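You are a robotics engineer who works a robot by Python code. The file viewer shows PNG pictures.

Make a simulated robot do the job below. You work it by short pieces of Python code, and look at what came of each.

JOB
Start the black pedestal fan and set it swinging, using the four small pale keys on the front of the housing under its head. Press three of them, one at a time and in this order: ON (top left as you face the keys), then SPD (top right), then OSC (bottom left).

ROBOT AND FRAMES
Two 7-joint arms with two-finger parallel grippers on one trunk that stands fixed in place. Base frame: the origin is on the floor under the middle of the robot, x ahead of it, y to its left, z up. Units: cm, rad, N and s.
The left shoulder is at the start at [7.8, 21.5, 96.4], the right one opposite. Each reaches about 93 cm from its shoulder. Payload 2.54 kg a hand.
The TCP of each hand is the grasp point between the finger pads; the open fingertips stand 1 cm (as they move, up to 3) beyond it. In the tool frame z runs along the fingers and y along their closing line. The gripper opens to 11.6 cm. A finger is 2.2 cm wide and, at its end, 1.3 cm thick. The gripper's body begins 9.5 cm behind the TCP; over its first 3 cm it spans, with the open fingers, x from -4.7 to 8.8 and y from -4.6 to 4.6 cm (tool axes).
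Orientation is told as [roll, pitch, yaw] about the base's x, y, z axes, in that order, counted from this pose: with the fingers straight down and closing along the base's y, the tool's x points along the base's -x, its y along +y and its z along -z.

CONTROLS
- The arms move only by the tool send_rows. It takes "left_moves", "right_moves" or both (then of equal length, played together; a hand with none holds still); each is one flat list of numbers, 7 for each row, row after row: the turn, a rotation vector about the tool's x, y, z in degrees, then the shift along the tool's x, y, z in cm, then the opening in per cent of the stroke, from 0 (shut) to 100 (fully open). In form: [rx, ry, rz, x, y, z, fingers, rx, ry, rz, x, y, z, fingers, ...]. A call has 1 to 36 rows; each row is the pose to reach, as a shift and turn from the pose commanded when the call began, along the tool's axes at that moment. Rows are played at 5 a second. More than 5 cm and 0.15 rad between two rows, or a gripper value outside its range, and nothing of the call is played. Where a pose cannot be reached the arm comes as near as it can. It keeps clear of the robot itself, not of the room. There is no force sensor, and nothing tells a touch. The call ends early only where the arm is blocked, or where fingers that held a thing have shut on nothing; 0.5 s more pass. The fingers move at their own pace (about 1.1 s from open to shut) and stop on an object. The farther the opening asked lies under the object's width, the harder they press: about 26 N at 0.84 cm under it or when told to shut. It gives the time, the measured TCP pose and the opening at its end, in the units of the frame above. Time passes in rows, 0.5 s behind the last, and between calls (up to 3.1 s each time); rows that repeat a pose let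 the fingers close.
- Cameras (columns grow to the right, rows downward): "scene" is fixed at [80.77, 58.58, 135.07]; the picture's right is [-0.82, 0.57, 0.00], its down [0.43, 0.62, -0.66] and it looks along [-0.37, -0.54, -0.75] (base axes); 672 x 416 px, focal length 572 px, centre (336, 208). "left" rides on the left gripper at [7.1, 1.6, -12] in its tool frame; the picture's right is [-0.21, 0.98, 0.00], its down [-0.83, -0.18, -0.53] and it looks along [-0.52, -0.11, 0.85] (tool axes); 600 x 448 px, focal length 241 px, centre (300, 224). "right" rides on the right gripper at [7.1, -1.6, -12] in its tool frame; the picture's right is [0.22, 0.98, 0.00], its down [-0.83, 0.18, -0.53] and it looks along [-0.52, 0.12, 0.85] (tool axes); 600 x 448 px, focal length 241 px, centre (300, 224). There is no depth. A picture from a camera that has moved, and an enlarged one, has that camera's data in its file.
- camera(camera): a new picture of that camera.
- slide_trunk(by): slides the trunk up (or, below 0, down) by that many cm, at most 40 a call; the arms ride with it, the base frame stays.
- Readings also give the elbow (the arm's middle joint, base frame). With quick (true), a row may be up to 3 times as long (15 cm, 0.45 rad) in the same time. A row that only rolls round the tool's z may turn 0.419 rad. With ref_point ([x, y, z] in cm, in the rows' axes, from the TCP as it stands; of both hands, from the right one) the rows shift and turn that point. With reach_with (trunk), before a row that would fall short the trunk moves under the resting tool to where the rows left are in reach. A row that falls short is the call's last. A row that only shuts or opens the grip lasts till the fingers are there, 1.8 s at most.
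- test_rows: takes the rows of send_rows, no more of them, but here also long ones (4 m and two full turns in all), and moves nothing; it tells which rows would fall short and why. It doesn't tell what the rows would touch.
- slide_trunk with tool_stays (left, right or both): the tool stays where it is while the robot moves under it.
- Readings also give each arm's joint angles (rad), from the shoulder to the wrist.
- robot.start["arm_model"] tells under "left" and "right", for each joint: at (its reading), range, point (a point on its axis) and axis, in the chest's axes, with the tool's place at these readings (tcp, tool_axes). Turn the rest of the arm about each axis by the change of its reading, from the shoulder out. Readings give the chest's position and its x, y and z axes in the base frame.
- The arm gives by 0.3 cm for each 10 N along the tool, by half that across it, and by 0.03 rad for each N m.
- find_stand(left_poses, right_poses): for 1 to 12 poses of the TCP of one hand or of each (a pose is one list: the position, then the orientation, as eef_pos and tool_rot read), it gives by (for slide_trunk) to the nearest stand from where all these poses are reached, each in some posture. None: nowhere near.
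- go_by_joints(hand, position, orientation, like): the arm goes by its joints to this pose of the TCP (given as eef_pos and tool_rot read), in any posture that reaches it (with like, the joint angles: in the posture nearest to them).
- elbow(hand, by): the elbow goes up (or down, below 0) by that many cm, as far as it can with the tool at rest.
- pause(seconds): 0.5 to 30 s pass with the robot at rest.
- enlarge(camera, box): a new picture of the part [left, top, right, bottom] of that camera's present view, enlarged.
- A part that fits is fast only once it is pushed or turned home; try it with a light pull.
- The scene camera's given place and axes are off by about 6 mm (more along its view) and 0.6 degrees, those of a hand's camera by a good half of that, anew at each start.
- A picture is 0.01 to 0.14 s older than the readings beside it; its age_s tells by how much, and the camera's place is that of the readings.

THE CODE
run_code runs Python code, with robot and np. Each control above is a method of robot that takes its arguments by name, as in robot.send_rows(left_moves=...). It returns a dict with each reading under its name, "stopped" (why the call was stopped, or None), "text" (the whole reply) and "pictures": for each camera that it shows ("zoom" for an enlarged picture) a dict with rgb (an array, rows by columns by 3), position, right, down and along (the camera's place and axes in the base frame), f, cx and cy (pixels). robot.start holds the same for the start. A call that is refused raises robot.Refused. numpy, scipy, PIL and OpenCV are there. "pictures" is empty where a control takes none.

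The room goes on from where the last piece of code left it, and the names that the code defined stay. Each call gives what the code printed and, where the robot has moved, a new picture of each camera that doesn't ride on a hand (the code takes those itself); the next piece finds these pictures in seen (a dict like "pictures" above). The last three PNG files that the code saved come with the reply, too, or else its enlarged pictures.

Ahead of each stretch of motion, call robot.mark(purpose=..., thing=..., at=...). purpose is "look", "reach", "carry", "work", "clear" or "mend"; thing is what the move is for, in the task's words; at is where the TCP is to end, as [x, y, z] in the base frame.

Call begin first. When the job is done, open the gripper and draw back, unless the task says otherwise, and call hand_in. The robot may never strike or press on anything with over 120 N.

Request:
begin()

```text
The code runs in /workdir/runs/start0.
t: 0.0
left_eef_pos: [46.45, 41.48, 83.55]
left_tool_rot: [0.0, -0.001, -0.001]
left_width: 11.57
left_joint angles: [-0.367, 1.963, 0.421, 1.845, 1.93, -1.497, 0.414]
left_elbow: [14.59, 53.69, 109.03]
right_eef_pos: [47.23, -9.11, 84.0]
right_tool_rot: [0.0, 0.0, -0.002]
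right_width: 11.59
right_joint angles: [1.96, 0.641, -1.709, 1.92, -1.246, 1.559, -1.885]
right_elbow: [35.31, -40.59, 107.19]
trunk travel left (down, up): [-20.1, 8.8]
chest position: [4.76, 0.13, 96.38]
chest axes: [[1.0, -0.0004, 0.0], [0.0004, 1.0, 0.0], [0.0, 0.0, 1.0]]
at 0 s; pictures: scene
```

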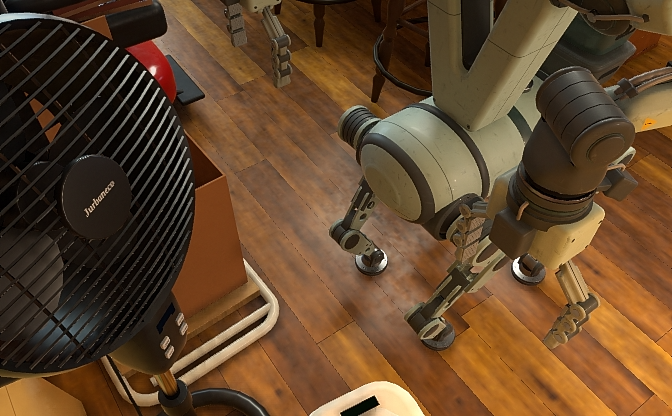

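```python
from PIL import Image
print(robot.start.keys())
print(robot.start['arm_model'])
def save(p,n):
    Image.fromarray(np.asarray(p['rgb']).astype('uint8')).save(n)
def cam(p): return {k:v for k,v in p.items() if k!='rgb'}
z=robot.enlarge(camera='scene',box=[120,280,232,392])
Z0=z['pictures']['zoom']; save(Z0,'z.png'); print(cam(Z0),Z0['rgb'].shape)
L0=robot.camera(camera='left')['pictures']['left']; save(L0,'l.png'); print(cam(L0))
R0=robot.camera(camera='right')['pictures']['right']; save(R0,'r.png'); print(cam(R0))
S0=robot.start['pictures']['scene']; print(cam(S0))
```

```text
dict_keys(['stopped', 'text', 't', 'left_eef_pos', 'left_tool_rot', 'left_width', 'left_joint angles', 'left_elbow', 'right_eef_pos', 'right_tool_rot', 'right_width', 'right_joint angles', 'right_elbow', 'trunk travel left (down, up)', 'chest position', 'chest axes', 'pictures', 'arm_model'])
{'left': {'at': [-0.36722, 1.96367, 0.42097, 1.84551, 1.92999, -1.49749, 0.41434], 'range': [[-1.15192, 2.96706], [-0.40143, 2.56563], [-2.56563, 2.56563], [0.03491, 2.51327], [-2.86234, 2.86234], [-2.00713, 2.00713], [-3.00197, 3.00197]], 'point': [[3.0, 15.06, 0.0], [3.0, 21.5, 0.0], [4.44, 31.2, 3.75], [9.79, 53.52, 12.56], [20.52, 50.85, 12.46], [41.63, 41.57, 10.77], [41.63, 41.57, 5.27]], 'axis': [[0.0, -1.0, 0.0], [0.9334, 0.0, -0.359], [-0.1374, -0.9238, -0.3573], [0.0788, 0.3494, -0.9336], [-0.9131, 0.4012, 0.0731], [-0.4023, -0.9155, -0.0001], [-0.0002, -0.0001, 1.0]], 'slides': [False, False, False, False, False, False, False], 'tcp': [41.63, 41.57, -12.73], 'tool_axes': [[-1.0, -0.0004, -0.0002], [-0.0004, 1.0, 0.0001], [0.0002, 0.0001, -1.0]]}, 'right': {'at': [1.96018, 0.64001, -1.7085, 1.92021, -1.24547, 1.55823, -1.88461], 'range': [[-1.15192, 2.96706], [-0.40143, 2.56563], [-2.56563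, 2.56563], [0.03491, 2.51327], [-2.86234, 2.86234], [-2.00713, 2.00713], [-3.00197, 3.00197]], 'point': [[3.0, -15.06, 0.0], [3.0, -21.5, 0.0], [10.79, -27.77, 3.2], [30.17, -40.81, 10.85], [35.34, -31.05, 11.35], [42.49, -9.06, 11.06], [42.49, -9.06, 5.56]], 'axis': [[0.0, -1.0, 0.0], [0.3795, 0.0, -0.9252], [0.7421, -0.5972, 0.3044], [-0.3, 0.1102, 0.9475], [0.3091, 0.9509, -0.0127], [-0.951, 0.3092, 0.0001], [-0.0002, 0.0, -1.0]], 'slides': [False, False, False, False, False, False, False], 'tcp': [42.48, -9.06, -12.44], 'tool_axes': [[-1.0, 0.0005, 0.0002], [0.0005, 1.0, 0.0], [-0.0002, 0.0, -1.0]]}}
{'position': array([ 80.77,  58.58, 135.07]), 'right': array([-0.8224,  0.5689,  0.    ]), 'down': array([ 0.4294,  0.6207, -0.656 ]), 'along': array([-0.3732, -0.5395, -0.7548]), 'f': 2122.6, 'cx': 930.3, 'cy': -267.4, 'age_s': 0.045} (416, 672, 3)
{'position': array([39.3 , 43.19, 95.61]), 'right': array([2.152e-01, 9.766e-01, 2.000e-04]), 'down': array([ 0.8252, -0.182 ,  0.5348]), 'along': array([ 0.5222, -0.1149, -0.845 ]), 'f': 241.4, 'cx': 300.0, 'cy': 224.0, 'age_s': 0.034}
{'position': array([ 40.3 , -10.65,  96.  ]), 'right': array([-0.214 ,  0.9768,  0.0014]), 'down': array([0.8265, 0.1803, 0.5333]), 'along': array([ 0.5207,  0.1153, -0.8459]), 'f': 241.4, 'cx': 300.0, 'cy': 224.0, 'age_s': 0.036}
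{'position': array([ 80.77,  58.58, 135.07]), 'right': array([-0.8224,  0.5689,  0.    ]), 'down': array([ 0.4294,  0.6207, -0.656 ]), 'along': array([-0.3732, -0.5395, -0.7548]), 'f': 571.5, 'cx': 336.0, 'cy': 208.0, 'age_s': 0.045}
at 0 s; pictures: z.png, l.png, r.png
```

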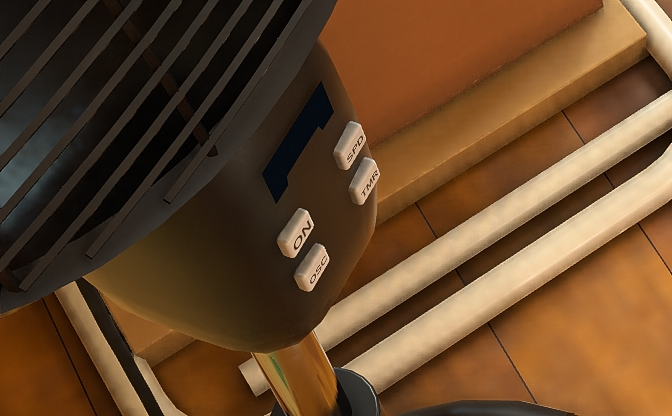

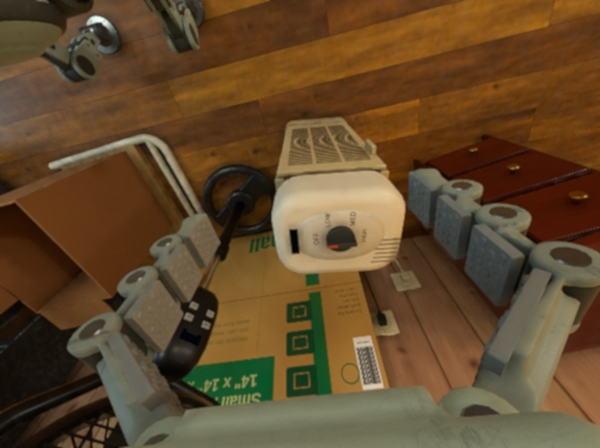

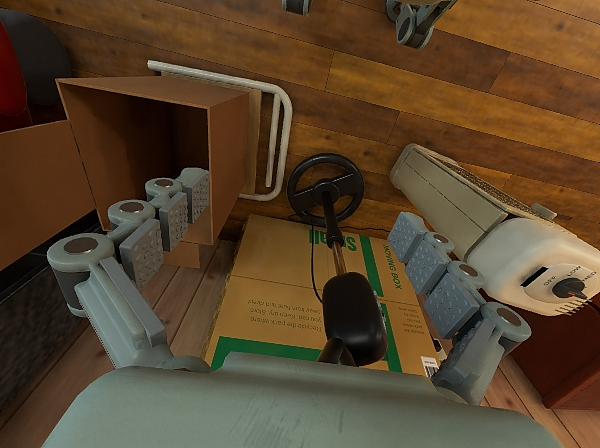

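```python
ZL=robot.enlarge(camera='left',box=[150,280,250,355])['pictures']['zoom']; save(ZL,'zl.png'); print(cam(ZL),ZL['rgb'].shape)
ZS=robot.enlarge(camera='scene',box=[118,300,230,369])['pictures']['zoom']; save(ZS,'zs.png'); print(cam(ZS),ZS['rgb'].shape)
ZR=robot.enlarge(camera='right',box=[270,240,430,360])['pictures']['zoom']; save(ZR,'zr.png'); print(cam(ZR),ZR['rgb'].shape)
```

```text
{'position': array([39.3 , 43.19, 95.61]), 'right': array([2.152e-01, 9.766e-01, 2.000e-04]), 'down': array([ 0.8252, -0.182 ,  0.5348]), 'along': array([ 0.5222, -0.1149, -0.845 ]), 'f': 1442.1, 'cx': 897.3, 'cy': -334.5, 'age_s': 0.034} (448, 600, 3)
{'position': array([ 80.77,  58.58, 135.07]), 'right': array([-0.8224,  0.5689,  0.    ]), 'down': array([ 0.4294,  0.6207, -0.656 ]), 'along': array([-0.3732, -0.5395, -0.7548]), 'f': 3428.9, 'cx': 1308.0, 'cy': -551.0, 'age_s': 0.045} (416, 672, 3)
{'position': array([ 40.3 , -10.65,  96.  ]), 'right': array([-0.214 ,  0.9768,  0.0014]), 'down': array([0.8265, 0.1803, 0.5333]), 'along': array([ 0.5207,  0.1153, -0.8459]), 'f': 901.3, 'cx': 113.3, 'cy': -59.7, 'age_s': 0.036} (448, 600, 3)
at 0 s; pictures: zl.png, zs.png, zr.png
```

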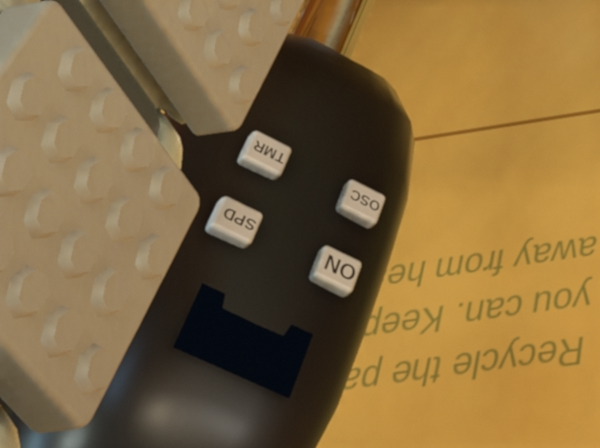

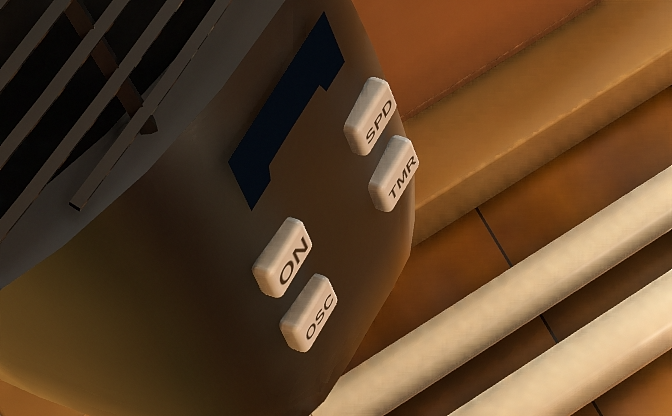

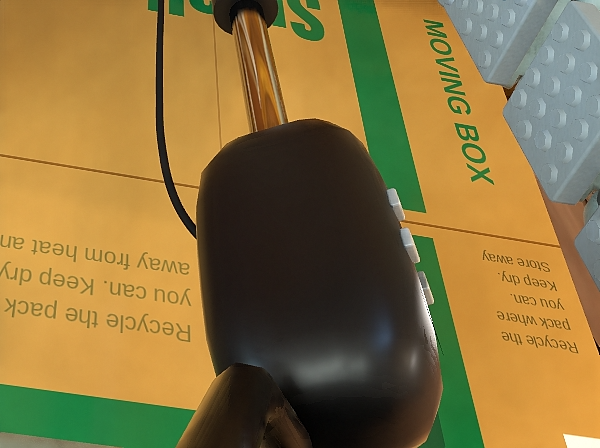

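```python
np.set_printoptions(precision=3,suppress=True)
def ray(p,u,v):
    d=np.array(p['along'])+np.array(p['right'])*(u-p['cx'])/p['f']+np.array(p['down'])*(v-p['cy'])/p['f']
    return np.array(p['position'],float),d/np.linalg.norm(d)
def tri(*rs):
    A=np.zeros((3,3));b=np.zeros(3)
    for o,d in rs:
        M=np.eye(3)-np.outer(d,d);A+=M;b+=M@o
    x=np.linalg.solve(A,b)
    return x,[round(float(np.linalg.norm(np.cross(x-o,d))),2) for o,d in rs]
def proj(p,x):
    r=np.array(x)-p['position'];z=r@p['along']
    return np.array([p['cx']+p['f']*(r@p['right'])/z,p['cy']+p['f']*(r@p['down'])/z])
kl=dict(ON=(339,266),SPD=(238,217),OSC=(364,199),TMR=(268,151))
ks=dict(ON=(294,265),SPD=(379,122),OSC=(320,318),TMR=(402,178))
K0={}
for k in kl:
    K0[k],e=tri(ray(ZL,*kl[k]),ray(ZS,*ks[k]));print(k,K0[k],e,proj(ZR,K0[k]))
u=K0['SPD']-K0['ON']+K0['TMR']-K0['OSC'];v=K0['ON']-K0['OSC']+K0['SPD']-K0['TMR']
print(u/2,v/2);n=np.cross(u,v);print(n/np.linalg.norm(n))
print('display corners')
for a,b in [((175,346),(325,12)),((291,397),(229,163)),((203,283),(344,61)),((311,332),(251,210))]:
    print(tri(ray(ZL,*a),ray(ZS,*b)))
print('base centre',tri(ray(L0,240,198),ray(R0,326,190)))
print('heater knob',tri(ray(L0,342,238),ray(R0,570,288)))
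```

```text
ON [78.568 14.843 64.305] [0.2, 0.2] [415.717 290.858]
SPD [75.424 12.541 64.252] [0.18, 0.18] [397.755 247.152]
OSC [78.553 14.826 61.584] [0.16, 0.16] [402.081 249.974]
TMR [75.42  12.532 61.539] [0.15, 0.15] [384.542 207.004]
[-3.138 -2.298 -0.049] [0.01  0.013 2.717]
[-0.591  0.807 -0.002]
display corners
(array([75.576, 12.224, 68.795]), [0.17, 0.17])
(array([78.873, 14.601, 68.839]), [0.17, 0.17])
(array([75.595, 12.168, 66.588]), [0.15, 0.15])
(array([78.875, 14.457, 66.549]), [0.18, 0.18])
base centre (array([78.141,  8.831,  3.949]), [0.25, 0.25])
heater knob (array([62.36 , 44.874, 64.862]), [0.09, 0.09])
at 0 s; pictures: none, as the robot has not moved
```

```python
A=robot.enlarge(camera='left',box=[250,100,450,290])['pictures']['zoom']; save(A,'a.png')
B=robot.enlarge(camera='right',box=[380,130,600,330])['pictures']['zoom']; save(B,'b.png')
C=robot.enlarge(camera='scene',box=[420,170,672,370])['pictures']['zoom']; save(C,'c.png')
Kc=np.mean(list(K0.values()),axis=0);N=np.array([-0.591,0.807,0]);N/=np.linalg.norm(N);U=np.array([-N[1],N[0],0])
def hit(r,p0,n):
    o,d=r;return o+d*((p0-o)@n)/(d@n)
c=hit(ray(S0,98,198),Kc,U);print('cap',c,(c-Kc)@N)
for uv in [(275,190),(285,262),(310,272),(385,268),(404,240),(403,195),(385,173),(290,178)]:
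    print(uv,hit(ray(L0,*uv),np.array([0,0,62.]),np.array([0,0,1.])))
```

```text
cap [78.491 11.638 90.749] -2.5379777652611053
(275, 190) [53.312 36.237 62.   ]
(285, 262) [67.516 34.168 62.   ]
(310, 272) [70.933 38.156 62.   ]
(385, 268) [72.952 51.994 62.   ]
(404, 240) [67.103 55.388 62.   ]
(403, 195) [58.334 55.155 62.   ]
(385, 173) [54.164 52.573 62.   ]
(290, 178) [51.937 38.907 62.   ]
at 0 s; pictures: a.png, b.png, c.png
```

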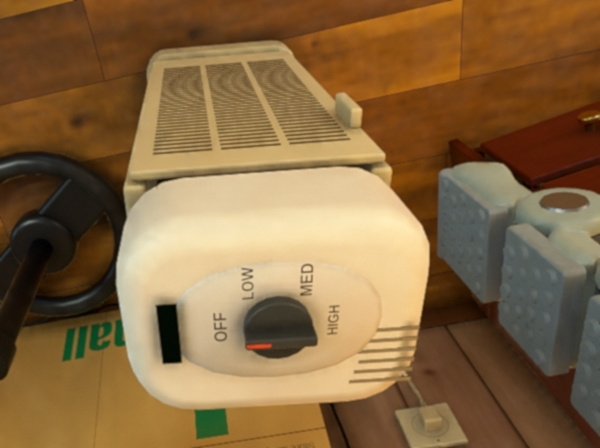

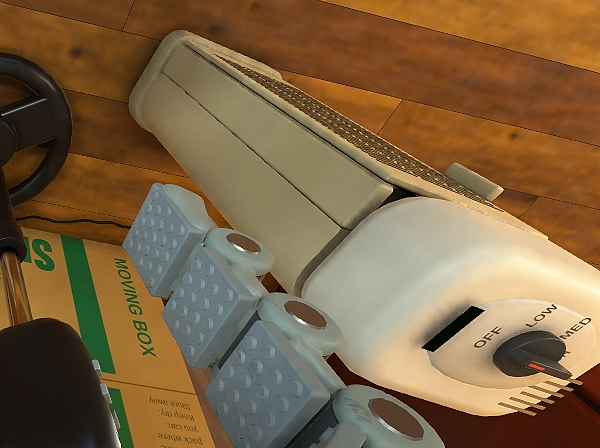

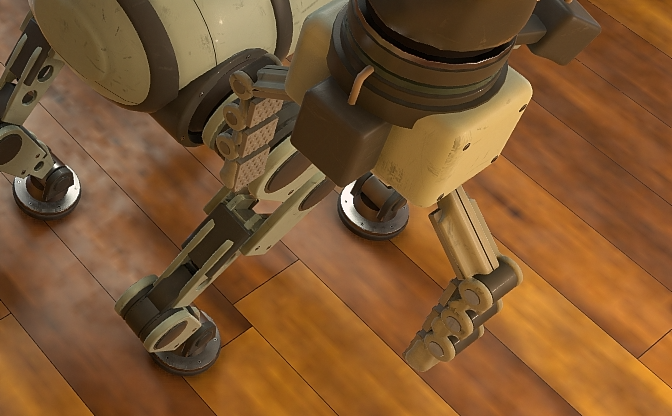

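```python
A=robot.enlarge(camera='left',box=[0,270,240,448])['pictures']['zoom']; save(A,'a.png')
Image.fromarray(S0['rgb']).crop((0,0,300,416)).resize((900,1248),Image.LANCZOS).save('b.png')
C=robot.enlarge(camera='left',box=[390,150,530,255])['pictures']['zoom']; save(C,'c.png')
```

```text
at 0 s; pictures: a.png, b.png, c.png
```

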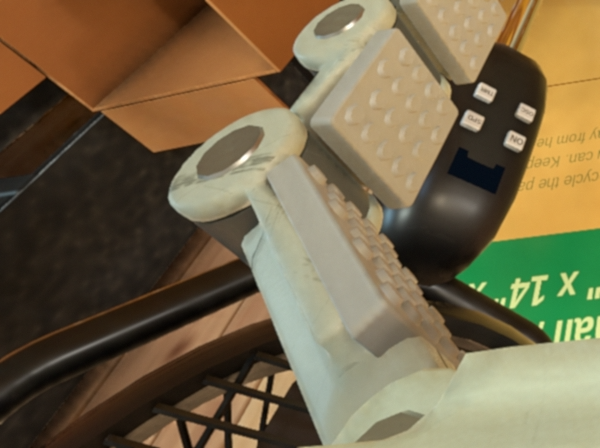

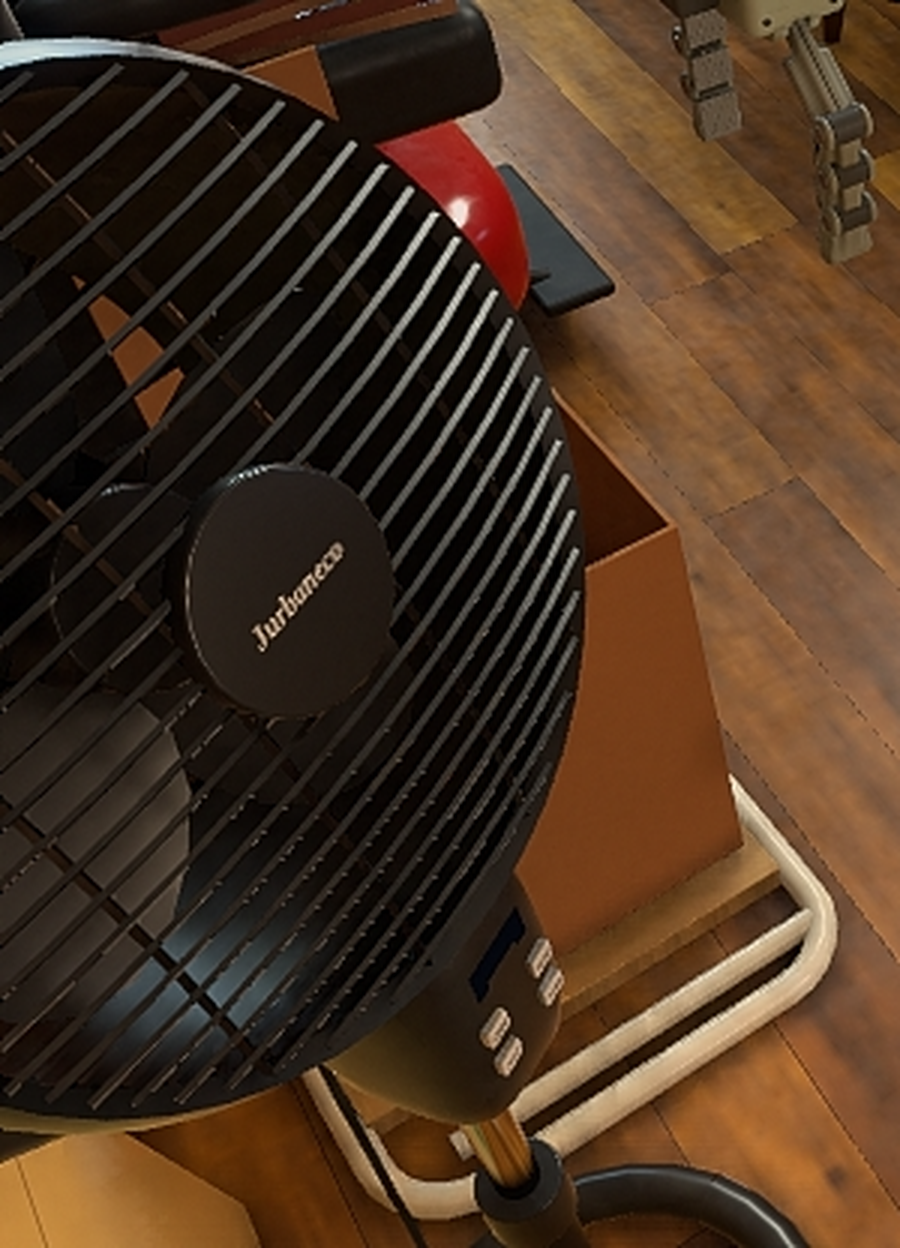

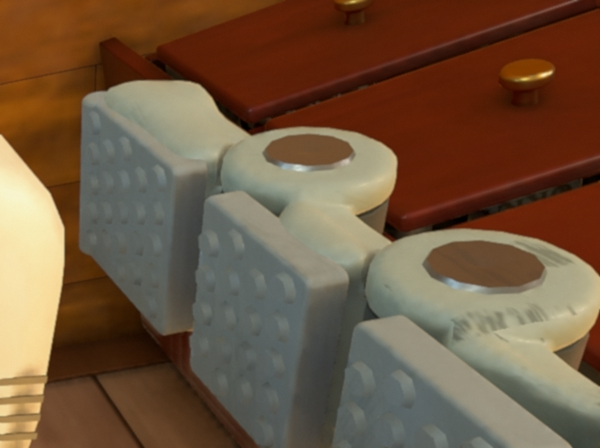

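```python
from scipy.optimize import least_squares
from scipy.spatial.transform import Rotation as Rot, Slerp
rs=[ray(S0,u/3,v/3) for u,v in [(60,57),(160,57),(245,74),(380,145),(500,290),(560,420),(585,580),(565,750),(510,880),(420,990),(300,1072),(150,1115),(0,1105)]]
rl=[ray(A,u,v) for u,v in [(70,448),(160,378),(272,333),(445,315),(505,342)]]
def res(p):
    c=p[:3];n=np.array([np.cos(p[3])*np.cos(p[4]),np.sin(p[3])*np.cos(p[4]),np.sin(p[4])])
    return [np.linalg.norm(hit(r,c,n)-c)-p[5] for r in rs+rl]
s=least_squares(res,[77,13,97,2.2,0,20]);print(s.x,np.round(s.fun,1), np.degrees(s.x[3:5]),np.degrees(np.arctan2(N[1],N[0])))
hc=s.x[:3];hn=np.array([np.cos(s.x[3])*np.cos(s.x[4]),np.sin(s.x[3])*np.cos(s.x[4]),np.sin(s.x[4])])
print('cap',tri(ray(S0,98,198),(hc,hn)), (hc-Kc)@N,(hc-Kc)@U)
print('pole collar',tri(ray(S0,172,391),ray(R0,335,243),ray(L0,222,255)))
```

```text
[80.052 13.465 94.051  2.21   0.368 16.613] [-0.2 -0.2 -0.   0.2 -0.1  0.  -0.   0.   0.  -0.   0.   0.2  0.3  0.1
  0.5  0.1 -0.3 -0.6] [126.645  21.074] 126.21688464388224
cap (array([78.599, 15.697, 94.887]), [0.24, 0.24]) -1.9861372580015895 -2.3392567286220634
pole collar (array([80.69 ,  8.823, 38.057]), [0.82, 0.35, 0.66])
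at 0 s; pictures: none, as the robot has not moved
```

```python
RZ=np.diag([-1.,1,-1]);UP=np.array([0,0,1.])
def R_of(rpy): return Rot.from_euler('xyz',rpy).as_matrix()@RZ
cmdP=np.array(robot.start['left_eef_pos'],float);cmdR=R_of(robot.start['left_tool_rot'])
th=np.radians(25)
tz=-N*np.cos(th)-UP*np.sin(th);tx=U.copy();ty=np.cross(tz,tx);RT=np.column_stack([tx,ty,tz]);print(RT)
def rows(poses):
    out=[]
    for P,R,g in poses:
        out+=list(np.degrees(Rot.from_matrix(cmdR.T@R).as_rotvec()))+list(cmdR.T@(P-cmdP))+[g]
    return [float(x) for x in out]
def play(poses):
    global cmdP,cmdR
    r=robot.send_rows(left_moves=rows(poses))
    cmdP,cmdR=poses[-1][0].copy(),poses[-1][1].copy()
    print(r['text']);print('cmd',cmdP,'err',np.array(r['left_eef_pos'])-cmdP,np.degrees(Rot.from_matrix(cmdR.T@R_of(r['left_tool_rot'])).as_rotvec()))
    return r
def ease(s): return s*s*(3-2*s)
P1=K0['ON']+N*8.5+UP*2.0
c1=cmdP+np.array([9,-5,-2.]);c2=P1-tz*7+UP*1.5
sl=Slerp([0,1],Rot.from_matrix([cmdR,RT]))
n=18;path=[]
for i in range(1,n+1):
    s=ease(i/n)
    P=(1-s)**3*cmdP+3*s*(1-s)**2*c1+3*s*s*(1-s)*c2+s**3*P1
    path.append((P,sl(s).as_matrix(),max(0,100-100*i/10)))
    print(P,P-23.5*path[-1][1][:,2])
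print(robot.test_rows(left_moves=rows(path))['text'])
ex=[(K0[k]+N*2,RT,0) for k in ['ON','SPD','OSC']]
print(robot.test_rows(left_moves=rows(path+ex))['text'])
```

```text
[[-0.807 -0.25   0.535]
 [-0.591  0.341 -0.731]
 [ 0.    -0.906 -0.423]]
[46.692 41.345 83.494] [ 46.593  41.574 106.993]
[47.394 40.95  83.314] [ 47.075  41.829 106.795]
[48.532 40.296 82.967] [ 47.849  42.186 106.381]
[50.081 39.383 82.403] [ 48.889  42.578 105.655]
[52.006 38.215 81.582] [ 50.161  42.937 104.529]
[54.25  36.812 80.486] [ 51.612  43.202 102.946]
[56.731 35.209 79.13 ] [ 53.173  43.327 100.894]
[59.342 33.461 77.56 ] [54.761 43.284 98.411]
[61.967 31.635 75.849] [56.288 43.065 95.581]
[64.483 29.806 74.088] [57.671 42.681 92.529]
[66.78  28.051 72.37 ] [58.841 42.163 89.402]
[68.771 26.437 70.785] [59.753 41.556 86.353]
[70.4   25.02  69.401] [60.392 40.91  83.529]
[71.652 23.837 68.265] [60.776 40.281 81.054]
[72.544 22.909 67.393] [60.954 39.721 79.025]
[73.123 22.243 66.785] [60.995 39.277 77.51 ]
[73.443 21.839 66.425] [60.977 38.987 76.564]
[73.545 21.701 66.305] [60.961 38.884 76.236]
left hand would fall short: row 12, 13, 14, 15, 16, 17, 18 (row 12: joint 1, 5 at its end (1 is at the shoulder); short by 2.2 cm and 0.07 rad; another posture of the arm reaches the last pose; with reach_with the robot looks for a place from which the rows are in reach)
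left hand would fall short: row 12, 13, 14, 15, 16, 17, 18, 19, 20, 21 (row 12: joint 1, 5 at its end (1 is at the shoulder); short by 2.2 cm and 0.07 rad; another posture of the arm reaches the last pose; with reach_with the robot looks for a place from which the rows are in reach)
at 0 s; pictures: scene
```

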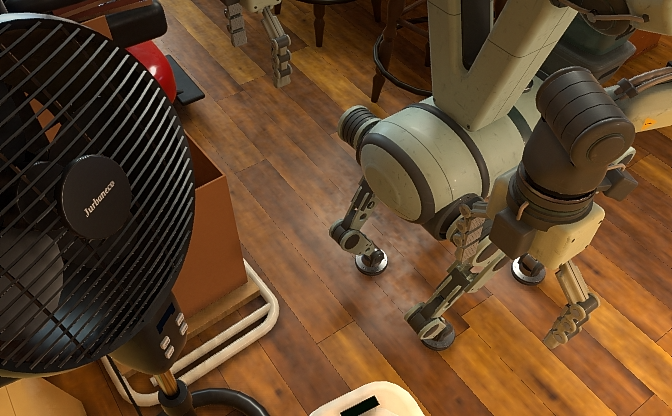

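```python
AM=robot.start['arm_model'];CH=np.array(robot.start['chest position'])
def fk(q,hand='left',dz=0):
    m=AM[hand];R=np.eye(3);t=np.zeros(3);pts=[]
    for i in range(7):
        p=np.array(m['point'][i]);a=np.array(m['axis'][i]);a=a/np.linalg.norm(a)
        pts.append(R@p+t+CH+UP*dz)
        Ri=Rot.from_rotvec(a*(q[i]-m['at'][i])).as_matrix()
        t=t+R@(p-Ri@p);R=R@Ri
    return R@np.array(m['tcp'])+t+CH+UP*dz,R@np.array(m['tool_axes']).T,pts
def ik(P,R,q0,hand='left',dz=0,w=0.02):
    rg=np.array(AM[hand]['range'])
    def f(q):
        p,r,_=fk(q,hand,dz);return np.r_[p-P,30*Rot.from_matrix(R.T@r).as_rotvec(),w*(q-q0)]
    s=least_squares(f,np.clip(q0,rg[:,0]+.06,rg[:,1]-.06),bounds=(rg[:,0]+.05,rg[:,1]-.05),max_nfev=60)
    return s.x,np.linalg.norm(s.fun[:6])
rng=np.random.default_rng(0);rg=np.array(AM['left']['range']);q0=np.array(AM['left']['at'])
for dz in [0,-15]:
    print('dz',dz);sol=[]
    for i in range(30):
        q,e=ik(K0['ON']+N*2.5,RT,q0 if i==0 else rng.uniform(rg[:,0],rg[:,1]),dz=dz)
        if e<.05: sol.append(q)
    for q in sorted(sol,key=lambda q:np.linalg.norm(q-q0)): print(np.round(q,2),np.round(fk(q,dz=dz)[2][3]))
```

```text
dz 0
[ 0.72  0.42 -0.36  1.02  1.53 -0.99  0.42] [30. 35. 73.]
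[ 0.69  0.28 -0.09  1.02  1.28 -1.14  0.39] [31. 31. 72.]
[ 0.68  0.23 -0.01  1.02  1.21 -1.18  0.37] [31. 30. 71.]
[ 0.69  0.21  0.04  1.02  1.17 -1.2   0.36] [31. 29. 71.]
[ 0.69  0.13  0.18  1.02  1.04 -1.28  0.32] [31. 27. 71.]
[ 1.48 -0.21  2.18  1.02 -0.71 -1.43 -0.57] [42. 16. 92.]
[ 1.61 -0.09  2.52  1.02 -1.   -1.3  -0.69] [43. 20. 96.]
[ 1.61 -0.09  2.52  1.02 -1.   -1.3  -0.69] [43. 20. 96.]
[ 1.44  0.66 -2.07  1.02  0.28  0.55  2.79] [36. 42. 92.]
[ 1.34  0.69 -1.87  1.02  0.    0.54  2.95] [35. 42. 89.]
[ 1.57  0.57 -2.39  1.02  0.71  0.61  2.57] [38. 39. 95.]
[ 1.61  0.53 -2.52  1.02  0.87  0.66  2.5 ] [39. 38. 96.]
[ 0.94  0.65 -1.02  1.02 -1.    0.7  -2.83] [32. 41. 80.]
[ 0.84  0.58 -0.77  1.02 -1.24  0.8  -2.76] [31. 40. 77.]
[ 0.75  0.48 -0.5   1.02 -1.49  0.92 -2.73] [31. 37. 75.]
[ 1.53  0.6  -2.3   1.02 -2.55 -0.59 -0.51] [37. 40. 94.]
[ 0.69  0.29 -0.12  1.02 -1.83  1.12 -2.75] [31. 32. 72.]
[ 1.45  0.65 -2.11  1.02 -2.81 -0.55 -0.37] [36. 41. 92.]
[ 0.69  0.28 -0.09  1.02 -1.86  1.14 -2.75] [31. 31. 72.]
[ 0.69  0.25 -0.04  1.02 -1.9   1.16 -2.76] [31. 30. 71.]
dz -15
[ 0.85  0.44 -0.27  1.24  1.36 -1.19  0.75] [33. 36. 62.]
[ 1.01  0.69 -0.77  1.24  1.77 -0.9   0.75] [32. 43. 68.]
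[ 0.83  0.16  0.14  1.24  0.99 -1.45  0.64] [35. 28. 59.]
[ 1.05  0.72 -0.86  1.24  1.84 -0.85  0.74] [32. 43. 69.]
[ 0.83  0.14  0.17  1.24  0.96 -1.47  0.62] [35. 27. 60.]
[ 0.89 -0.04  0.44  1.24  0.7  -1.61  0.49] [36. 21. 61.]
[ 1.23  0.79 -1.19  1.24  2.11 -0.71  0.65] [32. 45. 73.]
[ 1.23  0.79 -1.19  1.24  2.11 -0.71  0.65] [32. 45. 73.]
[ 1.24  0.8  -1.22  1.24  2.13 -0.7   0.65] [32. 45. 74.]
[ 1.36  0.82 -1.42  1.24  2.31 -0.64  0.56] [33. 46. 76.]
[ 1.38  0.82 -1.46  1.24  2.35 -0.62  0.54] [33. 46. 77.]
[ 1.45  0.82 -1.58  1.24  2.47 -0.59  0.48] [33. 46. 78.]
[ 1.94 -0.15  2.52  1.24 -1.15 -1.34 -0.57] [41. 18. 92.]
[ 1.94 -0.15  2.52  1.24  1.99  1.34  2.58] [41. 18. 92.]
[ 1.94 -0.15  2.52  1.24  1.99  1.34  2.58] [41. 18. 92.]
[ 1.75 -0.31  2.12  1.24  2.33  1.56  2.72] [41. 12. 87.]
[ 1.89  0.68 -2.39  1.24  0.4   0.54  2.95] [35. 43. 89.]
[ 1.53  0.82 -1.72  1.24 -0.52  0.56 -2.75] [33. 46. 80.]
[ 0.89  0.54 -0.44  1.24 -1.64  1.08 -2.38] [33. 39. 64.]
[ 0.83  0.35 -0.13  1.24 -1.9   1.28 -2.42] [33. 33. 61.]
[ 1.9   0.67 -2.42  1.24 -2.69 -0.55 -0.22] [35. 42. 89.]
[ 1.9   0.67 -2.41  1.24 -2.71 -0.54 -0.21] [35. 42. 89.]
[ 1.87  0.7  -2.34  1.24 -2.81 -0.53 -0.15] [35. 43. 88.]
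[ 1.87  0.7  -2.34  1.24 -2.81 -0.53 -0.15] [35. 43. 88.]
at 0 s; pictures: none, as the robot has not moved
```

```python
qlike=np.array([0.85,0.7,-0.9,1.1,2.05,-0.8,0.35])
for Pa in [K0['ON']+N*8.5+UP*2, K0['ON']+N*12+UP*5+U*3]:
    qa,e=ik(Pa,RT,qlike);print(Pa,qa,e)
    pp=[]
    for i in range(1,19):
        s=ease(i/18);p,r,pts=fk(q0+(qa-q0)*s);pp.append((p,Rot.from_matrix(r).as_matrix(),max(0,100-10*i)))
        print(np.round(p,1),np.round(pts[5],1),np.round(pts[3],1),round((p-Kc)@N,1))
    print(robot.test_rows(left_moves=rows(pp))['text'])
```

```text
[73.545 21.701 66.305] [ 0.826  0.782 -0.866  1.186  2.067 -0.762  0.376] 4.6403475940797e-06
[46.5 42.  83.6] [ 46.3  42.3 107.1] [ 14.3  53.8 108.7] 40.8
[46.7 42.7 83.3] [ 46.   43.8 106.7] [ 13.6  54.2 107.9] 41.3
[47.2 43.8 82.7] [ 45.6  46.2 106. ] [ 12.7  54.8 106.6] 41.9
[47.8 45.1 81.8] [ 45.   49.  104.8] [ 11.6  55.5 104.7] 42.6
[48.6 46.3 80.5] [ 44.4  52.  102.9] [ 10.6  56.1 102.3] 43.1
[49.7 47.2 78.8] [ 43.9  54.7 100.3] [ 9.9 56.5 99.5] 43.1
[51.2 47.6 76.7] [43.8 56.8 97. ] [ 9.8 56.6 96.3] 42.6
[53.1 47.2 74.4] [44.2 58.  93.3] [10.2 56.4 93. ] 41.1
[55.5 45.9 72.1] [45.3 58.2 89.3] [11.3 55.9 89.7] 38.7
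[58.2 43.8 69.9] [47.  57.2 85.6] [13.1 54.9 86.7] 35.4
[61.1 40.8 68.1] [49.2 55.3 82.3] [15.2 53.7 84.3] 31.3
[64.  37.3 66.8] [51.7 52.6 79.8] [17.7 52.2 82.3] 26.7
[66.7 33.6 66.1] [54.2 49.4 78. ] [20.3 50.6 81. ] 22.1
[69.1 29.9 65.8] [56.5 46.3 76.9] [22.7 48.9 80.2] 17.7
[71.  26.6 65.8] [58.4 43.3 76.4] [24.7 47.5 79.9] 14.0
[72.4 24.  66. ] [59.8 41.  76.2] [26.3 46.3 79.8] 11.0
[73.3 22.3 66.2] [60.7 39.4 76.2] [27.3 45.5 79.8] 9.2
[73.5 21.7 66.3] [61.  38.9 76.2] [27.7 45.2 79.8] 8.5
left hand would fall short: row 11, 12, 13, 14, 15, 16, 17, 18 (row 11: joint 1, 5 at its end (1 is at the shoulder); short by 1.2 cm and 0.035 rad; another posture of the arm reaches the last pose; with reach_with the robot looks for a place from which the rows are in reach)
[69.057 22.752 69.305] [ 0.771  0.948 -0.863  1.427  2.074 -0.703  0.484] 1.4948149162539223e-05
[46.5 41.9 83.5] [ 46.3  42.2 107. ] [ 14.3  53.8 108.7] 40.8
[46.6 42.5 83.2] [ 46.   43.5 106.7] [ 13.7  54.2 108. ] 41.1
[47.  43.2 82.6] [ 45.6  45.4 106. ] [ 12.8  54.7 106.9] 41.6
[47.4 44.1 81.8] [ 45.   47.7 104.8] [ 11.8  55.3 105.4] 42.0
[48.1 44.9 80.6] [ 44.4  50.1 103.2] [ 10.8  55.9 103.3] 42.2
[49.1 45.3 79.1] [ 43.9  52.3 101. ] [ 10.1  56.3 100.9] 42.0
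[50.4 45.4 77.4] [43.7 54.  98.2] [ 9.7 56.6 98.2] 41.3
[52.1 44.8 75.6] [43.9 55.1 95.1] [ 9.9 56.6 95.3] 39.8
[54.1 43.5 73.8] [44.6 55.3 91.8] [10.6 56.3 92.4] 37.6
[56.3 41.6 72.2] [45.8 54.6 88.7] [11.8 55.8 89.7] 34.7
[58.7 39.  70.8] [47.4 53.1 85.8] [13.4 55.  87.3] 31.2
[61.2 36.  69.9] [49.2 51.  83.5] [15.4 54.  85.4] 27.4
[63.4 32.9 69.3] [51.1 48.5 81.8] [17.4 52.9 83.9] 23.5
[65.4 29.7 69. ] [52.9 46.  80.6] [19.4 51.8 82.9] 19.8
[66.9 27.  69. ] [54.4 43.6 79.9] [21.2 50.8 82.3] 16.6
[68.1 24.7 69.1] [55.5 41.7 79.5] [22.6 49.9 81.9] 14.2
[68.8 23.3 69.3] [56.2 40.4 79.3] [23.5 49.4 81.8] 12.6
[69.1 22.8 69.3] [56.5 39.9 79.2] [23.8 49.2 81.7] 12.0
left hand would fall short: row 12, 13, 14, 15, 16, 17, 18 (row 12: joint 1, 5 at its end (1 is at the shoulder); short by 0.4 cm and 0.017 rad; another posture of the arm reaches the last pose; with reach_with the robot looks for a place from which the rows are in reach)
at 0 s; pictures: scene
```

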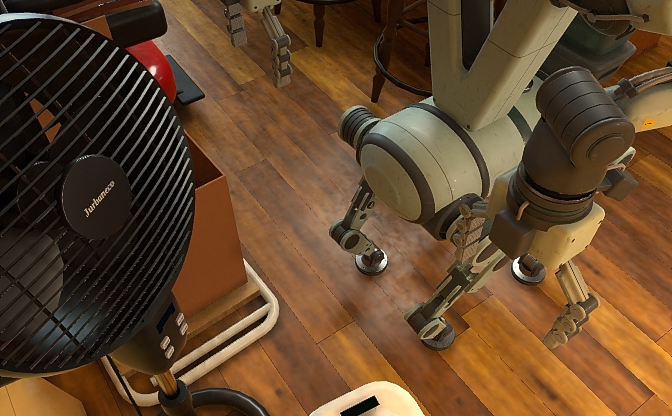

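```python
def rpy_of(R): return Rot.from_matrix(R@RZ).as_euler('xyz')
Pa=np.array([62.,26.,76.5]);Ra=sl(0.8).as_matrix()
for ql in [[0.7,1.15,-0.8,1.6,2.0,-0.85,0.5],[0.8,1.0,-0.8,1.6,1.9,-0.9,0.6]]:
    qa,e=ik(Pa,Ra,np.array(ql));print(qa,e)
    for i in range(1,11):
        p,r,pts=fk(q0+(qa-q0)*i/10)
        print(np.round(p,1),'low finger',np.round(p+r@[0,7.3,1],1),'wrist',np.round(pts[5],1),'elbow',np.round(pts[3],1))
    q=qa
    for s in np.linspace(0,1,6)[1:]:
        q,e=ik(Pa+(K0['ON']+N*2.5-Pa)*s,sl(0.8+0.2*s).as_matrix(),q);print(q,np.round(fk(q)[2][3]))
```

```text
[ 0.857  1.16  -0.807  1.679  1.905 -0.963  0.725] 1.007240446827341e-05
[46.6 43.5 82.8] low finger [45.9 50.6 81.2] wrist [ 45.1  45.3 106.2] elbow [ 12.4  54.8 106.9]
[47.1 44.5 81.7] low finger [45.8 51.4 79.4] wrist [ 44.   48.2 104.7] elbow [ 10.7  55.6 104.5]
[48.  44.8 80.3] low finger [46.2 51.3 77.3] wrist [ 43.3  50.4 102.7] elbow [  9.8  56.2 101.8]
[49.2 44.3 78.9] low finger [47.2 50.3 75.2] wrist [ 43.1  51.7 100.4] elbow [ 9.5 56.6 99. ]
[50.9 43.  77.6] low finger [48.7 48.5 73.2] wrist [43.5 52.1 98. ] elbow [ 9.8 56.6 96.2]
[52.9 40.9 76.5] low finger [50.7 45.9 71.5] wrist [44.5 51.6 95.7] elbow [10.9 56.4 93.6]
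[55.1 38.  75.8] low finger [53.  42.6 70.3] wrist [46.  50.2 93.7] elbow [12.5 56.  91.3]
[57.5 34.5 75.5] low finger [55.6 38.6 69.7] wrist [47.9 48.1 92.2] elbow [14.7 55.3 89.4]
[59.8 30.5 75.8] low finger [58.1 34.2 69.6] wrist [50.  45.2 91.2] elbow [17.3 54.3 88.1]
[62.  26.  76.5] low finger [60.5 29.4 70.1] wrist [52.2 41.8 90.9] elbow [20.2 53.1 87.4]
[ 0.848  1.058 -0.828  1.589  1.879 -0.907  0.699] [22. 51. 85.]
[ 0.842  0.953 -0.84   1.482  1.868 -0.858  0.654] [25. 49. 83.]
[ 0.838  0.842 -0.842  1.355  1.873 -0.818  0.588] [27. 47. 81.]
[ 0.839  0.722 -0.831  1.205  1.894 -0.792  0.497] [29. 44. 79.]
[ 0.85   0.59  -0.802  1.02   1.93  -0.783  0.373] [31. 40. 78.]
[ 0.838  1.153 -0.781  1.679  1.893 -0.973  0.729] 7.717312302214765e-06
[46.6 43.5 82.8] low finger [45.9 50.6 81.2] wrist [ 45.1  45.3 106.2] elbow [ 12.4  54.8 106.9]
[47.1 44.5 81.7] low finger [45.8 51.4 79.4] wrist [ 44.   48.2 104.7] elbow [ 10.8  55.6 104.4]
[48.  44.8 80.3] low finger [46.3 51.3 77.3] wrist [ 43.3  50.3 102.7] elbow [  9.8  56.2 101.7]
[49.2 44.3 78.9] low finger [47.2 50.4 75.2] wrist [ 43.2  51.6 100.4] elbow [ 9.5 56.6 98.9]
[50.9 43.  77.6] low finger [48.7 48.6 73.2] wrist [43.6 52.  98. ] elbow [ 9.9 56.6 96.1]
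[52.9 40.9 76.5] low finger [50.7 46.  71.5] wrist [44.5 51.6 95.7] elbow [10.9 56.4 93.4]
[55.1 38.1 75.8] low finger [53.  42.6 70.3] wrist [46.  50.2 93.7] elbow [12.6 56.  91.1]
[57.5 34.6 75.5] low finger [55.6 38.7 69.7] wrist [47.9 48.1 92.2] elbow [14.7 55.2 89.2]
[59.8 30.5 75.8] low finger [58.1 34.2 69.6] wrist [50.  45.2 91.2] elbow [17.3 54.3 87.8]
[62.  26.  76.5] low finger [60.5 29.4 70.1] wrist [52.2 41.8 90.9] elbow [20.2 53.  87.1]
[ 0.832  1.051 -0.803  1.589  1.866 -0.918  0.703] [22. 51. 85.]
[ 0.828  0.945 -0.816  1.482  1.853 -0.869  0.659] [25. 49. 83.]
[ 0.826  0.834 -0.82   1.355  1.857 -0.829  0.593] [27. 47. 81.]
[ 0.829  0.715 -0.809  1.205  1.877 -0.801  0.501] [29. 43. 79.]
[ 0.843  0.584 -0.782  1.02   1.912 -0.791  0.377] [31. 40. 77.]
at 0 s; pictures: none, as the robot has not moved
```

```python
Pa=np.array([62.,26.,77.]);qa,e=ik(Pa,Ra,np.array([0.85,1.16,-0.8,1.68,1.9,-0.96,0.72]))
robot.mark(purpose='reach',thing='ON key of the fan',at=[float(x) for x in K0['ON']+N*2.5])
r=robot.go_by_joints(hand='left',position=[float(x) for x in Pa],orientation=[float(x) for x in rpy_of(Ra)],like=[float(x) for x in qa])
print(r['text'])
cmdP,cmdR=Pa.copy(),Ra.copy()
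L1=robot.camera(camera='left')['pictures']['left'];save(L1,'l.png')
def zoom(camname,P,half,full):
    u,v=proj(full,P);h,w=full['rgb'].shape[:2]
    hv=half*h/w
    u=np.clip(u,half,w-half);v=np.clip(v,hv,h-hv)
    return robot.enlarge(camera=camname,box=[int(round(u-half)),int(round(v-hv)),int(round(u+half)),int(round(v+hv))])['pictures']['zoom']
ZL1=zoom('left',Kc,50,L1);save(ZL1,'zl.png')
for k in K0: print(k,proj(ZL1,K0[k]))
```

```text
t: 3.0
left_eef_pos: [62.0, 25.99, 76.94]
left_tool_rot: [-0.907, -0.062, 0.512]
left_width: 11.57
left_joint angles: [0.838, 1.152, -0.766, 1.684, 1.883, -0.986, 0.74]
left_elbow: [20.1, 52.87, 86.97]
right_eef_pos: [47.22, -9.11, 83.98]
right_tool_rot: [0.0, 0.0, 0.0]
right_width: 11.59
right_joint angles: [1.96, 0.641, -1.709, 1.92, -1.244, 1.559, -1.885]
right_elbow: [35.31, -40.59, 107.19]
trunk travel left (down, up): [-20.1, 8.8]
chest position: [4.76, 0.13, 96.34]
chest axes: [[1.0, -0.0001, 0.0], [0.0001, 1.0, 0.0], [0.0, 0.0, 1.0]]
ON [283.166 317.522]
SPD [234.019 174.344]
OSC [359.217 268.64 ]
TMR [315.134 127.961]
at 3 s; pictures: scene, l.png, zl.png
```

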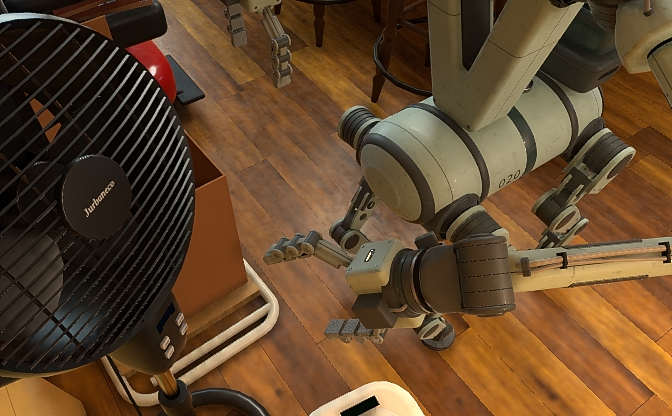

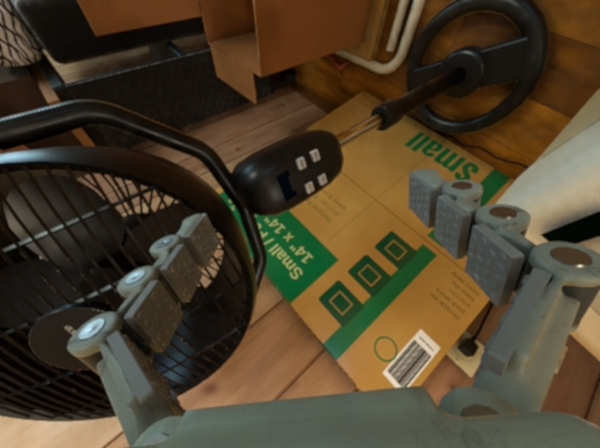

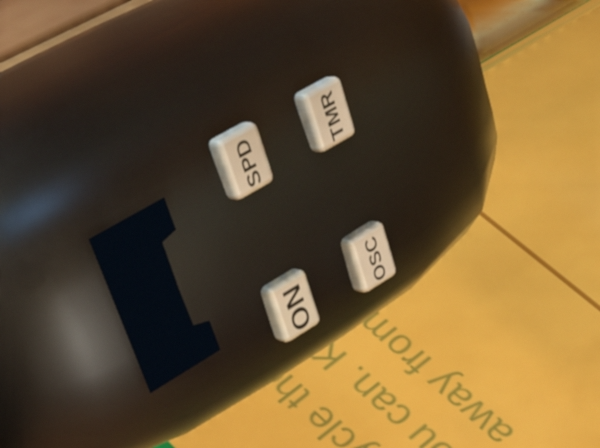

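```python
kl1=dict(ON=(297,307),SPD=(249,162),OSC=(375,258),TMR=(333,115))
K1={}
for k in kl:
    K1[k],e=tri(ray(ZL,*kl[k]),ray(ZS,*ks[k]),ray(ZL1,*kl1[k]));print(k,K1[k],e,tri(ray(ZL,*kl[k]),ray(ZL1,*kl1[k])))
cap,e=tri(ray(S0,98,198),ray(L1,66,338));print('cap',cap,e,(cap-Kc)@N,(cap-Kc)@U)
rl=[ray(L1,u,v) for u,v in [(0,166),(70,160),(140,168),(195,198),(240,260),(246,320),(215,370),(170,402),(80,420),(0,417)]]
s=least_squares(res,[77,13,97,2.2,0,20]);print(s.x,np.round(s.fun,1), np.degrees(s.x[3:5]))
hc=s.x[:3];hn=np.array([np.cos(s.x[3])*np.cos(s.x[4]),np.sin(s.x[3])*np.cos(s.x[4]),np.sin(s.x[4])])
low=hc+s.x[5]*(N*np.sin(s.x[4])-UP*np.cos(s.x[4]));print('rim low',low,(low-Kc)@N)
```

```text
ON [78.588 14.762 64.034] [0.33, 0.12, 0.23] (array([79.761, 13.937, 63.204]), [0.27, 0.27])
SPD [75.435 12.437 63.959] [0.32, 0.1, 0.24] (array([78.538,  9.894, 61.461]), [0.24, 0.24])
OSC [78.567 14.755 61.286] [0.32, 0.07, 0.27] (array([78.965, 14.464, 60.974]), [0.29, 0.29])
TMR [75.424 12.436 61.203] [0.34, 0.06, 0.3] (array([76.672, 11.406, 60.081]), [0.31, 0.31])
cap [78.073 15.681 95.701] [1.05, 1.05] 0.9705627519138998 -2.051621497487549
[79.574 13.697 93.854  2.232  0.321 16.537] [-0.  -0.1 -0.1 -0.1 -0.3  0.   0.1  0.2  0.1 -0.  -0.   0.2  0.6 -0.1
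  0.   0.5  0.2 -0.7 -0.6 -0.4  0.2 -0.3  0.4] [127.867  18.365]
rim low [76.496 17.901 78.159] 3.6935200139755033
at 3 s; pictures: none, as the robot has not moved
```

```python
tip=np.array([0,-1.1,2.8])
def tcp_for(pt): return pt-RT@tip
P1=tcp_for(K1['ON']+N*2.5+UP*0.3);print(P1)
sl2=Slerp([0,1],Rot.from_matrix([cmdR,RT]));c=P1+N*5+UP*2.5+U*1.5
n=11;path=[]
for i in range(1,n+1):
    s=ease(i/n);path.append(((1-s)**2*cmdP+2*s*(1-s)*c+s*s*P1,sl2(s).as_matrix(),0))
t=robot.test_rows(left_moves=rows(path))['text'];print(t)
if 'would fall short' not in t:
    robot.mark(purpose='reach',thing='ON key of the fan',at=[float(x) for x in P1])
    r=play(path)
    L2=robot.camera(camera='left')['pictures']['left'];save(L2,'l.png')
    ZL2=zoom('left',Kc+N*1,60,L2);save(ZL2,'zl.png')
    ZS2=zoom('scene',Kc+N*2,56,S0);save(ZS2,'zs.png')
    for k in K1: print(k,proj(ZL2,K1[k]))
```

```text
[75.337 19.201 64.52 ]
every row is in reach
t: 5.7
left_eef_pos: [75.37, 19.15, 64.56]
left_tool_rot: [-1.132, 0.0, 0.635]
left_width: 0.02
left_joint angles: [0.787, 0.649, -0.733, 1.098, 1.904, -0.81, 0.391]
left_elbow: [29.16, 41.21, 77.16]
right_eef_pos: [47.23, -9.11, 84.0]
right_tool_rot: [0.0, 0.0, -0.002]
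right_width: 11.59
right_joint angles: [1.96, 0.641, -1.709, 1.92, -1.244, 1.559, -1.885]
right_elbow: [35.31, -40.59, 107.19]
left joints allow a turn about the tool's z of: [3.316, -2.967]
trunk travel left (down, up): [-20.1, 8.8]
chest position: [4.76, 0.13, 96.34]
chest axes: [[1.0, 0.0, 0.0], [0.0, 1.0, -0.0001], [0.0, 0.0001, 1.0]]
cmd [75.337 19.201 64.52 ] err [ 0.033 -0.051  0.04 ] [-0.141 -0.15  -0.07 ]
ON [240.864 352.793]
SPD [168.76   93.054]
OSC [396.873 290.702]
TMR [346.558  34.717]
at 6 s; pictures: scene, l.png, zl.png, zs.png
```

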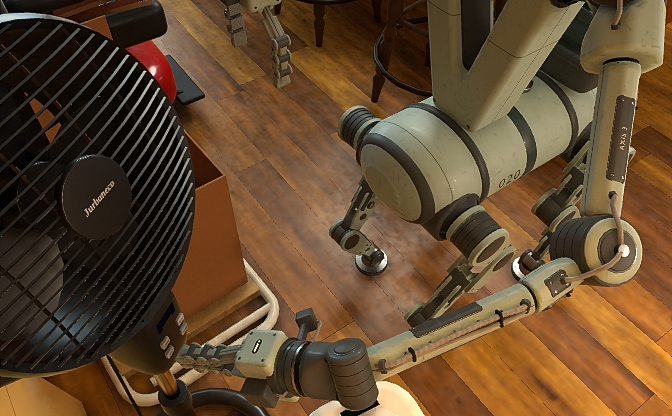

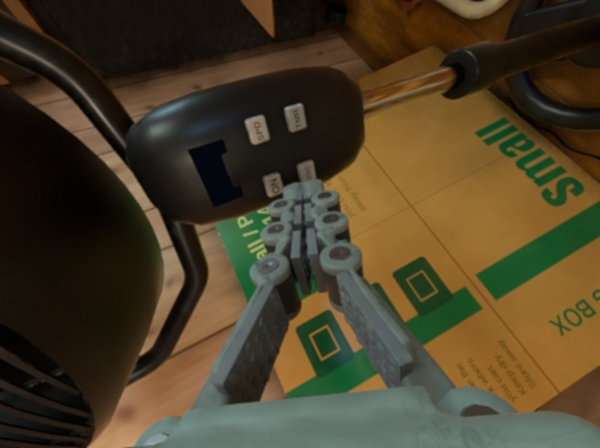

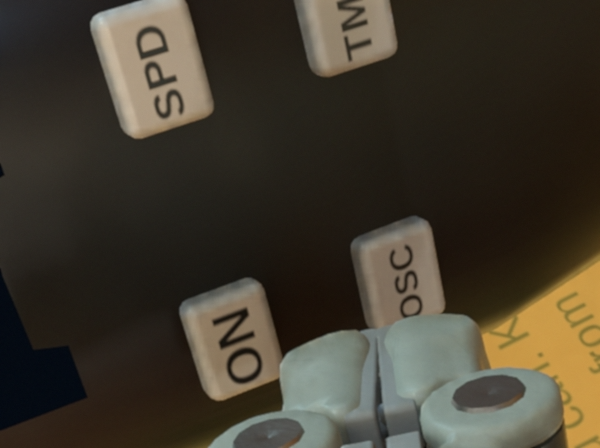

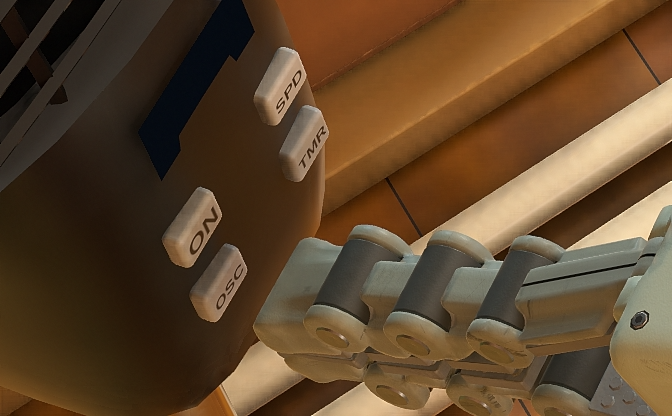

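```python
on,e=tri(ray(ZL2,238,346),ray(ZS2,204,235));print('ON',on,e)
sp,e=tri(ray(ZL2,161,72),ray(ZS2,289,92));print('SPD',sp,e)
oc,e=tri(ray(ZL2,405,281),ray(ZS2,230,288));print('OSC',oc,e)
ca,e=tri(ray(ZL2,284,356),ray(ZS2,303,238));print('corner',ca,e,RT.T@(ca-cmdP))
cb,e=tri(ray(ZS2,254,328),(ca,U));print('corner b',cb,e,RT.T@(cb-cmdP))
F=np.array([U,N,UP]);print('edge mid rel ON (U,N,UP)',F@((ca+cb)/2-on))
print('hand only corner',RT.T@(hit(ray(ZL2,284,356),cmdP+U*1.0,U)-cmdP),'seam',RT.T@(hit(ray(ZL2,376,329),cmdP+U*1.05,U)-cmdP))
# bundle adjustment with mount errors
def adj(p,dt,dr):
    M=np.column_stack([p['right'],p['down'],p['along']]);M2=M@Rot.from_rotvec(dr).as_matrix()
    q=dict(p);q['position']=p['position']+M@dt;q['right'],q['down'],q['along']=M2.T;return q
kl2=dict(ON=(238,346),SPD=(161,72),OSC=(405,281));names=list(K1)
def ba(x):
    P=dict(zip(names,x[:12].reshape(4,3)));h=x[12:18];s=x[18:24];t=x[24:27];o=[]
    for p,obs,sg in [(ZL,kl,3),(ZL1,kl1,4),(ZL2,kl2,4)]:
        q=adj(p,h[:3],h[3:])
        for k in obs:o+=list((proj(q,P[k])-obs[k])/sg)
    q=adj(ZS,s[:3],s[3:])
    for k in ks:o+=list((proj(q,P[k])-ks[k])/2)
    q=adj(ZS2,s[:3],s[3:]);a=cmdP+RT@t;b=cmdP+RT@(t*[-1,1,1])
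    o+=list((proj(q,a)-[303,238])/4)+list((proj(q,b)-[254,328])/4)
    q=adj(ZL2,h[:3],h[3:]);o+=list((proj(q,a)-[284,356])/6)+list((proj(q,cmdP+RT@[1.05,0,t[2]])-[376,329])/5)
    o+=list(h[:3]/.25)+list(h[3:]/.005)+list(s[:3]/.6)+list(s[3:]/.01)+list((t-[1,-1.15,2.7])/[.1,.15,.4])
    return o
sb=least_squares(ba,np.r_[np.ravel([K1[k] for k in names]),np.zeros(12),1,-1.1,2.7])
K=dict(zip(names,sb.x[:12].reshape(4,3)));print(K,sb.x[12:],sb.cost)
print('tip rel',F@(cmdP+RT@(sb.x[24:27]*[0,1,1])-K['ON']))
print('key size', [F@(hit(ray(ZL2,*uv),sp,N)-sp) for uv in [(103,25),(133,138),(214,113)]])
```

```text
ON [78.56  14.759 63.985] [0.11, 0.11]
SPD [75.349 12.332 63.877] [0.17, 0.17]
OSC [78.56  14.674 61.069] [0.03, 0.03]
corner [76.768 16.201 63.998] [0.03, 0.03] [ 0.618 -0.907  3.181]
corner b [78.633 17.605 63.985] [0.03, 0.03] [-1.716 -0.882  3.159]
edge mid rel ON (U,N,UP) [-0.574  2.237  0.006]
hand only corner [ 1.    -0.79   2.331] seam [1.05  0.435 2.465]
{'ON': array([77.927, 14.825, 64.485]), 'SPD': array([74.792, 12.558, 64.459]), 'OSC': array([77.905, 14.79 , 61.751]), 'TMR': array([74.774, 12.536, 61.756])} [-0.393 -0.063  0.352  0.003 -0.    -0.003  0.082 -0.305  0.216  0.002
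  0.005  0.002  1.077 -1.171  2.65 ] 6.0548746772592805
tip rel [-0.495  2.164 -0.023]
key size [array([ 0.919, -0.   ,  0.669]), array([-0.553, -0.   ,  0.743]), array([-0.577,  0.   , -0.472])]
at 6 s; pictures: none, as the robot has not moved
```

```python
Pon=cmdP+U*0.52+UP*0.22-N*2.2   # TCP at first touch of ON
side=U*0.52+UP*0.22;P0=cmdP.copy()
path=[(P0+side*a-N*d,RT,0) for a,d in [(0.35,0.5),(0.85,1.25),(1,1.85),(1,2.25),(1,2.5)]]
robot.mark(purpose='work',thing='ON key of the fan',at=[float(x) for x in path[-1][0]])
r=play(path)
def look():
    global Lx,ZLx,ZSx
    Lx=robot.camera(camera='left')['pictures']['left'];save(Lx,'l.png')
    ZLx=zoom('left',Kc+UP*1.5,90,Lx);save(ZLx,'zl.png')
    ZSx=zoom('scene',Kc+N*2,56,S0);save(ZSx,'zs.png')
look()
```

```text
t: 7.0
left_eef_pos: [76.32, 17.12, 64.71]
left_tool_rot: [-1.132, -0.001, 0.635]
left_width: 0.02
left_joint angles: [0.826, 0.614, -0.78, 1.08, 1.892, -0.778, 0.421]
left_elbow: [30.53, 40.44, 77.46]
right_eef_pos: [47.22, -9.1, 84.0]
right_tool_rot: [0.0, 0.0, 0.0]
right_width: 11.59
right_joint angles: [1.96, 0.641, -1.709, 1.92, -1.246, 1.559, -1.885]
right_elbow: [35.31, -40.59, 107.19]
left joints allow a turn about the tool's z of: [3.316, -2.967]
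trunk travel left (down, up): [-20.1, 8.8]
chest position: [4.76, 0.14, 96.36]
chest axes: [[1.0, 0.0, 0.0001], [0.0, 1.0, -0.0001], [-0.0001, 0.0001, 1.0]]
cmd [76.394 16.877 64.74 ] err [-0.074  0.243 -0.03 ] [-0.141 -0.175 -0.018]
at 7 s; pictures: scene, l.png, zl.png, zs.png
```

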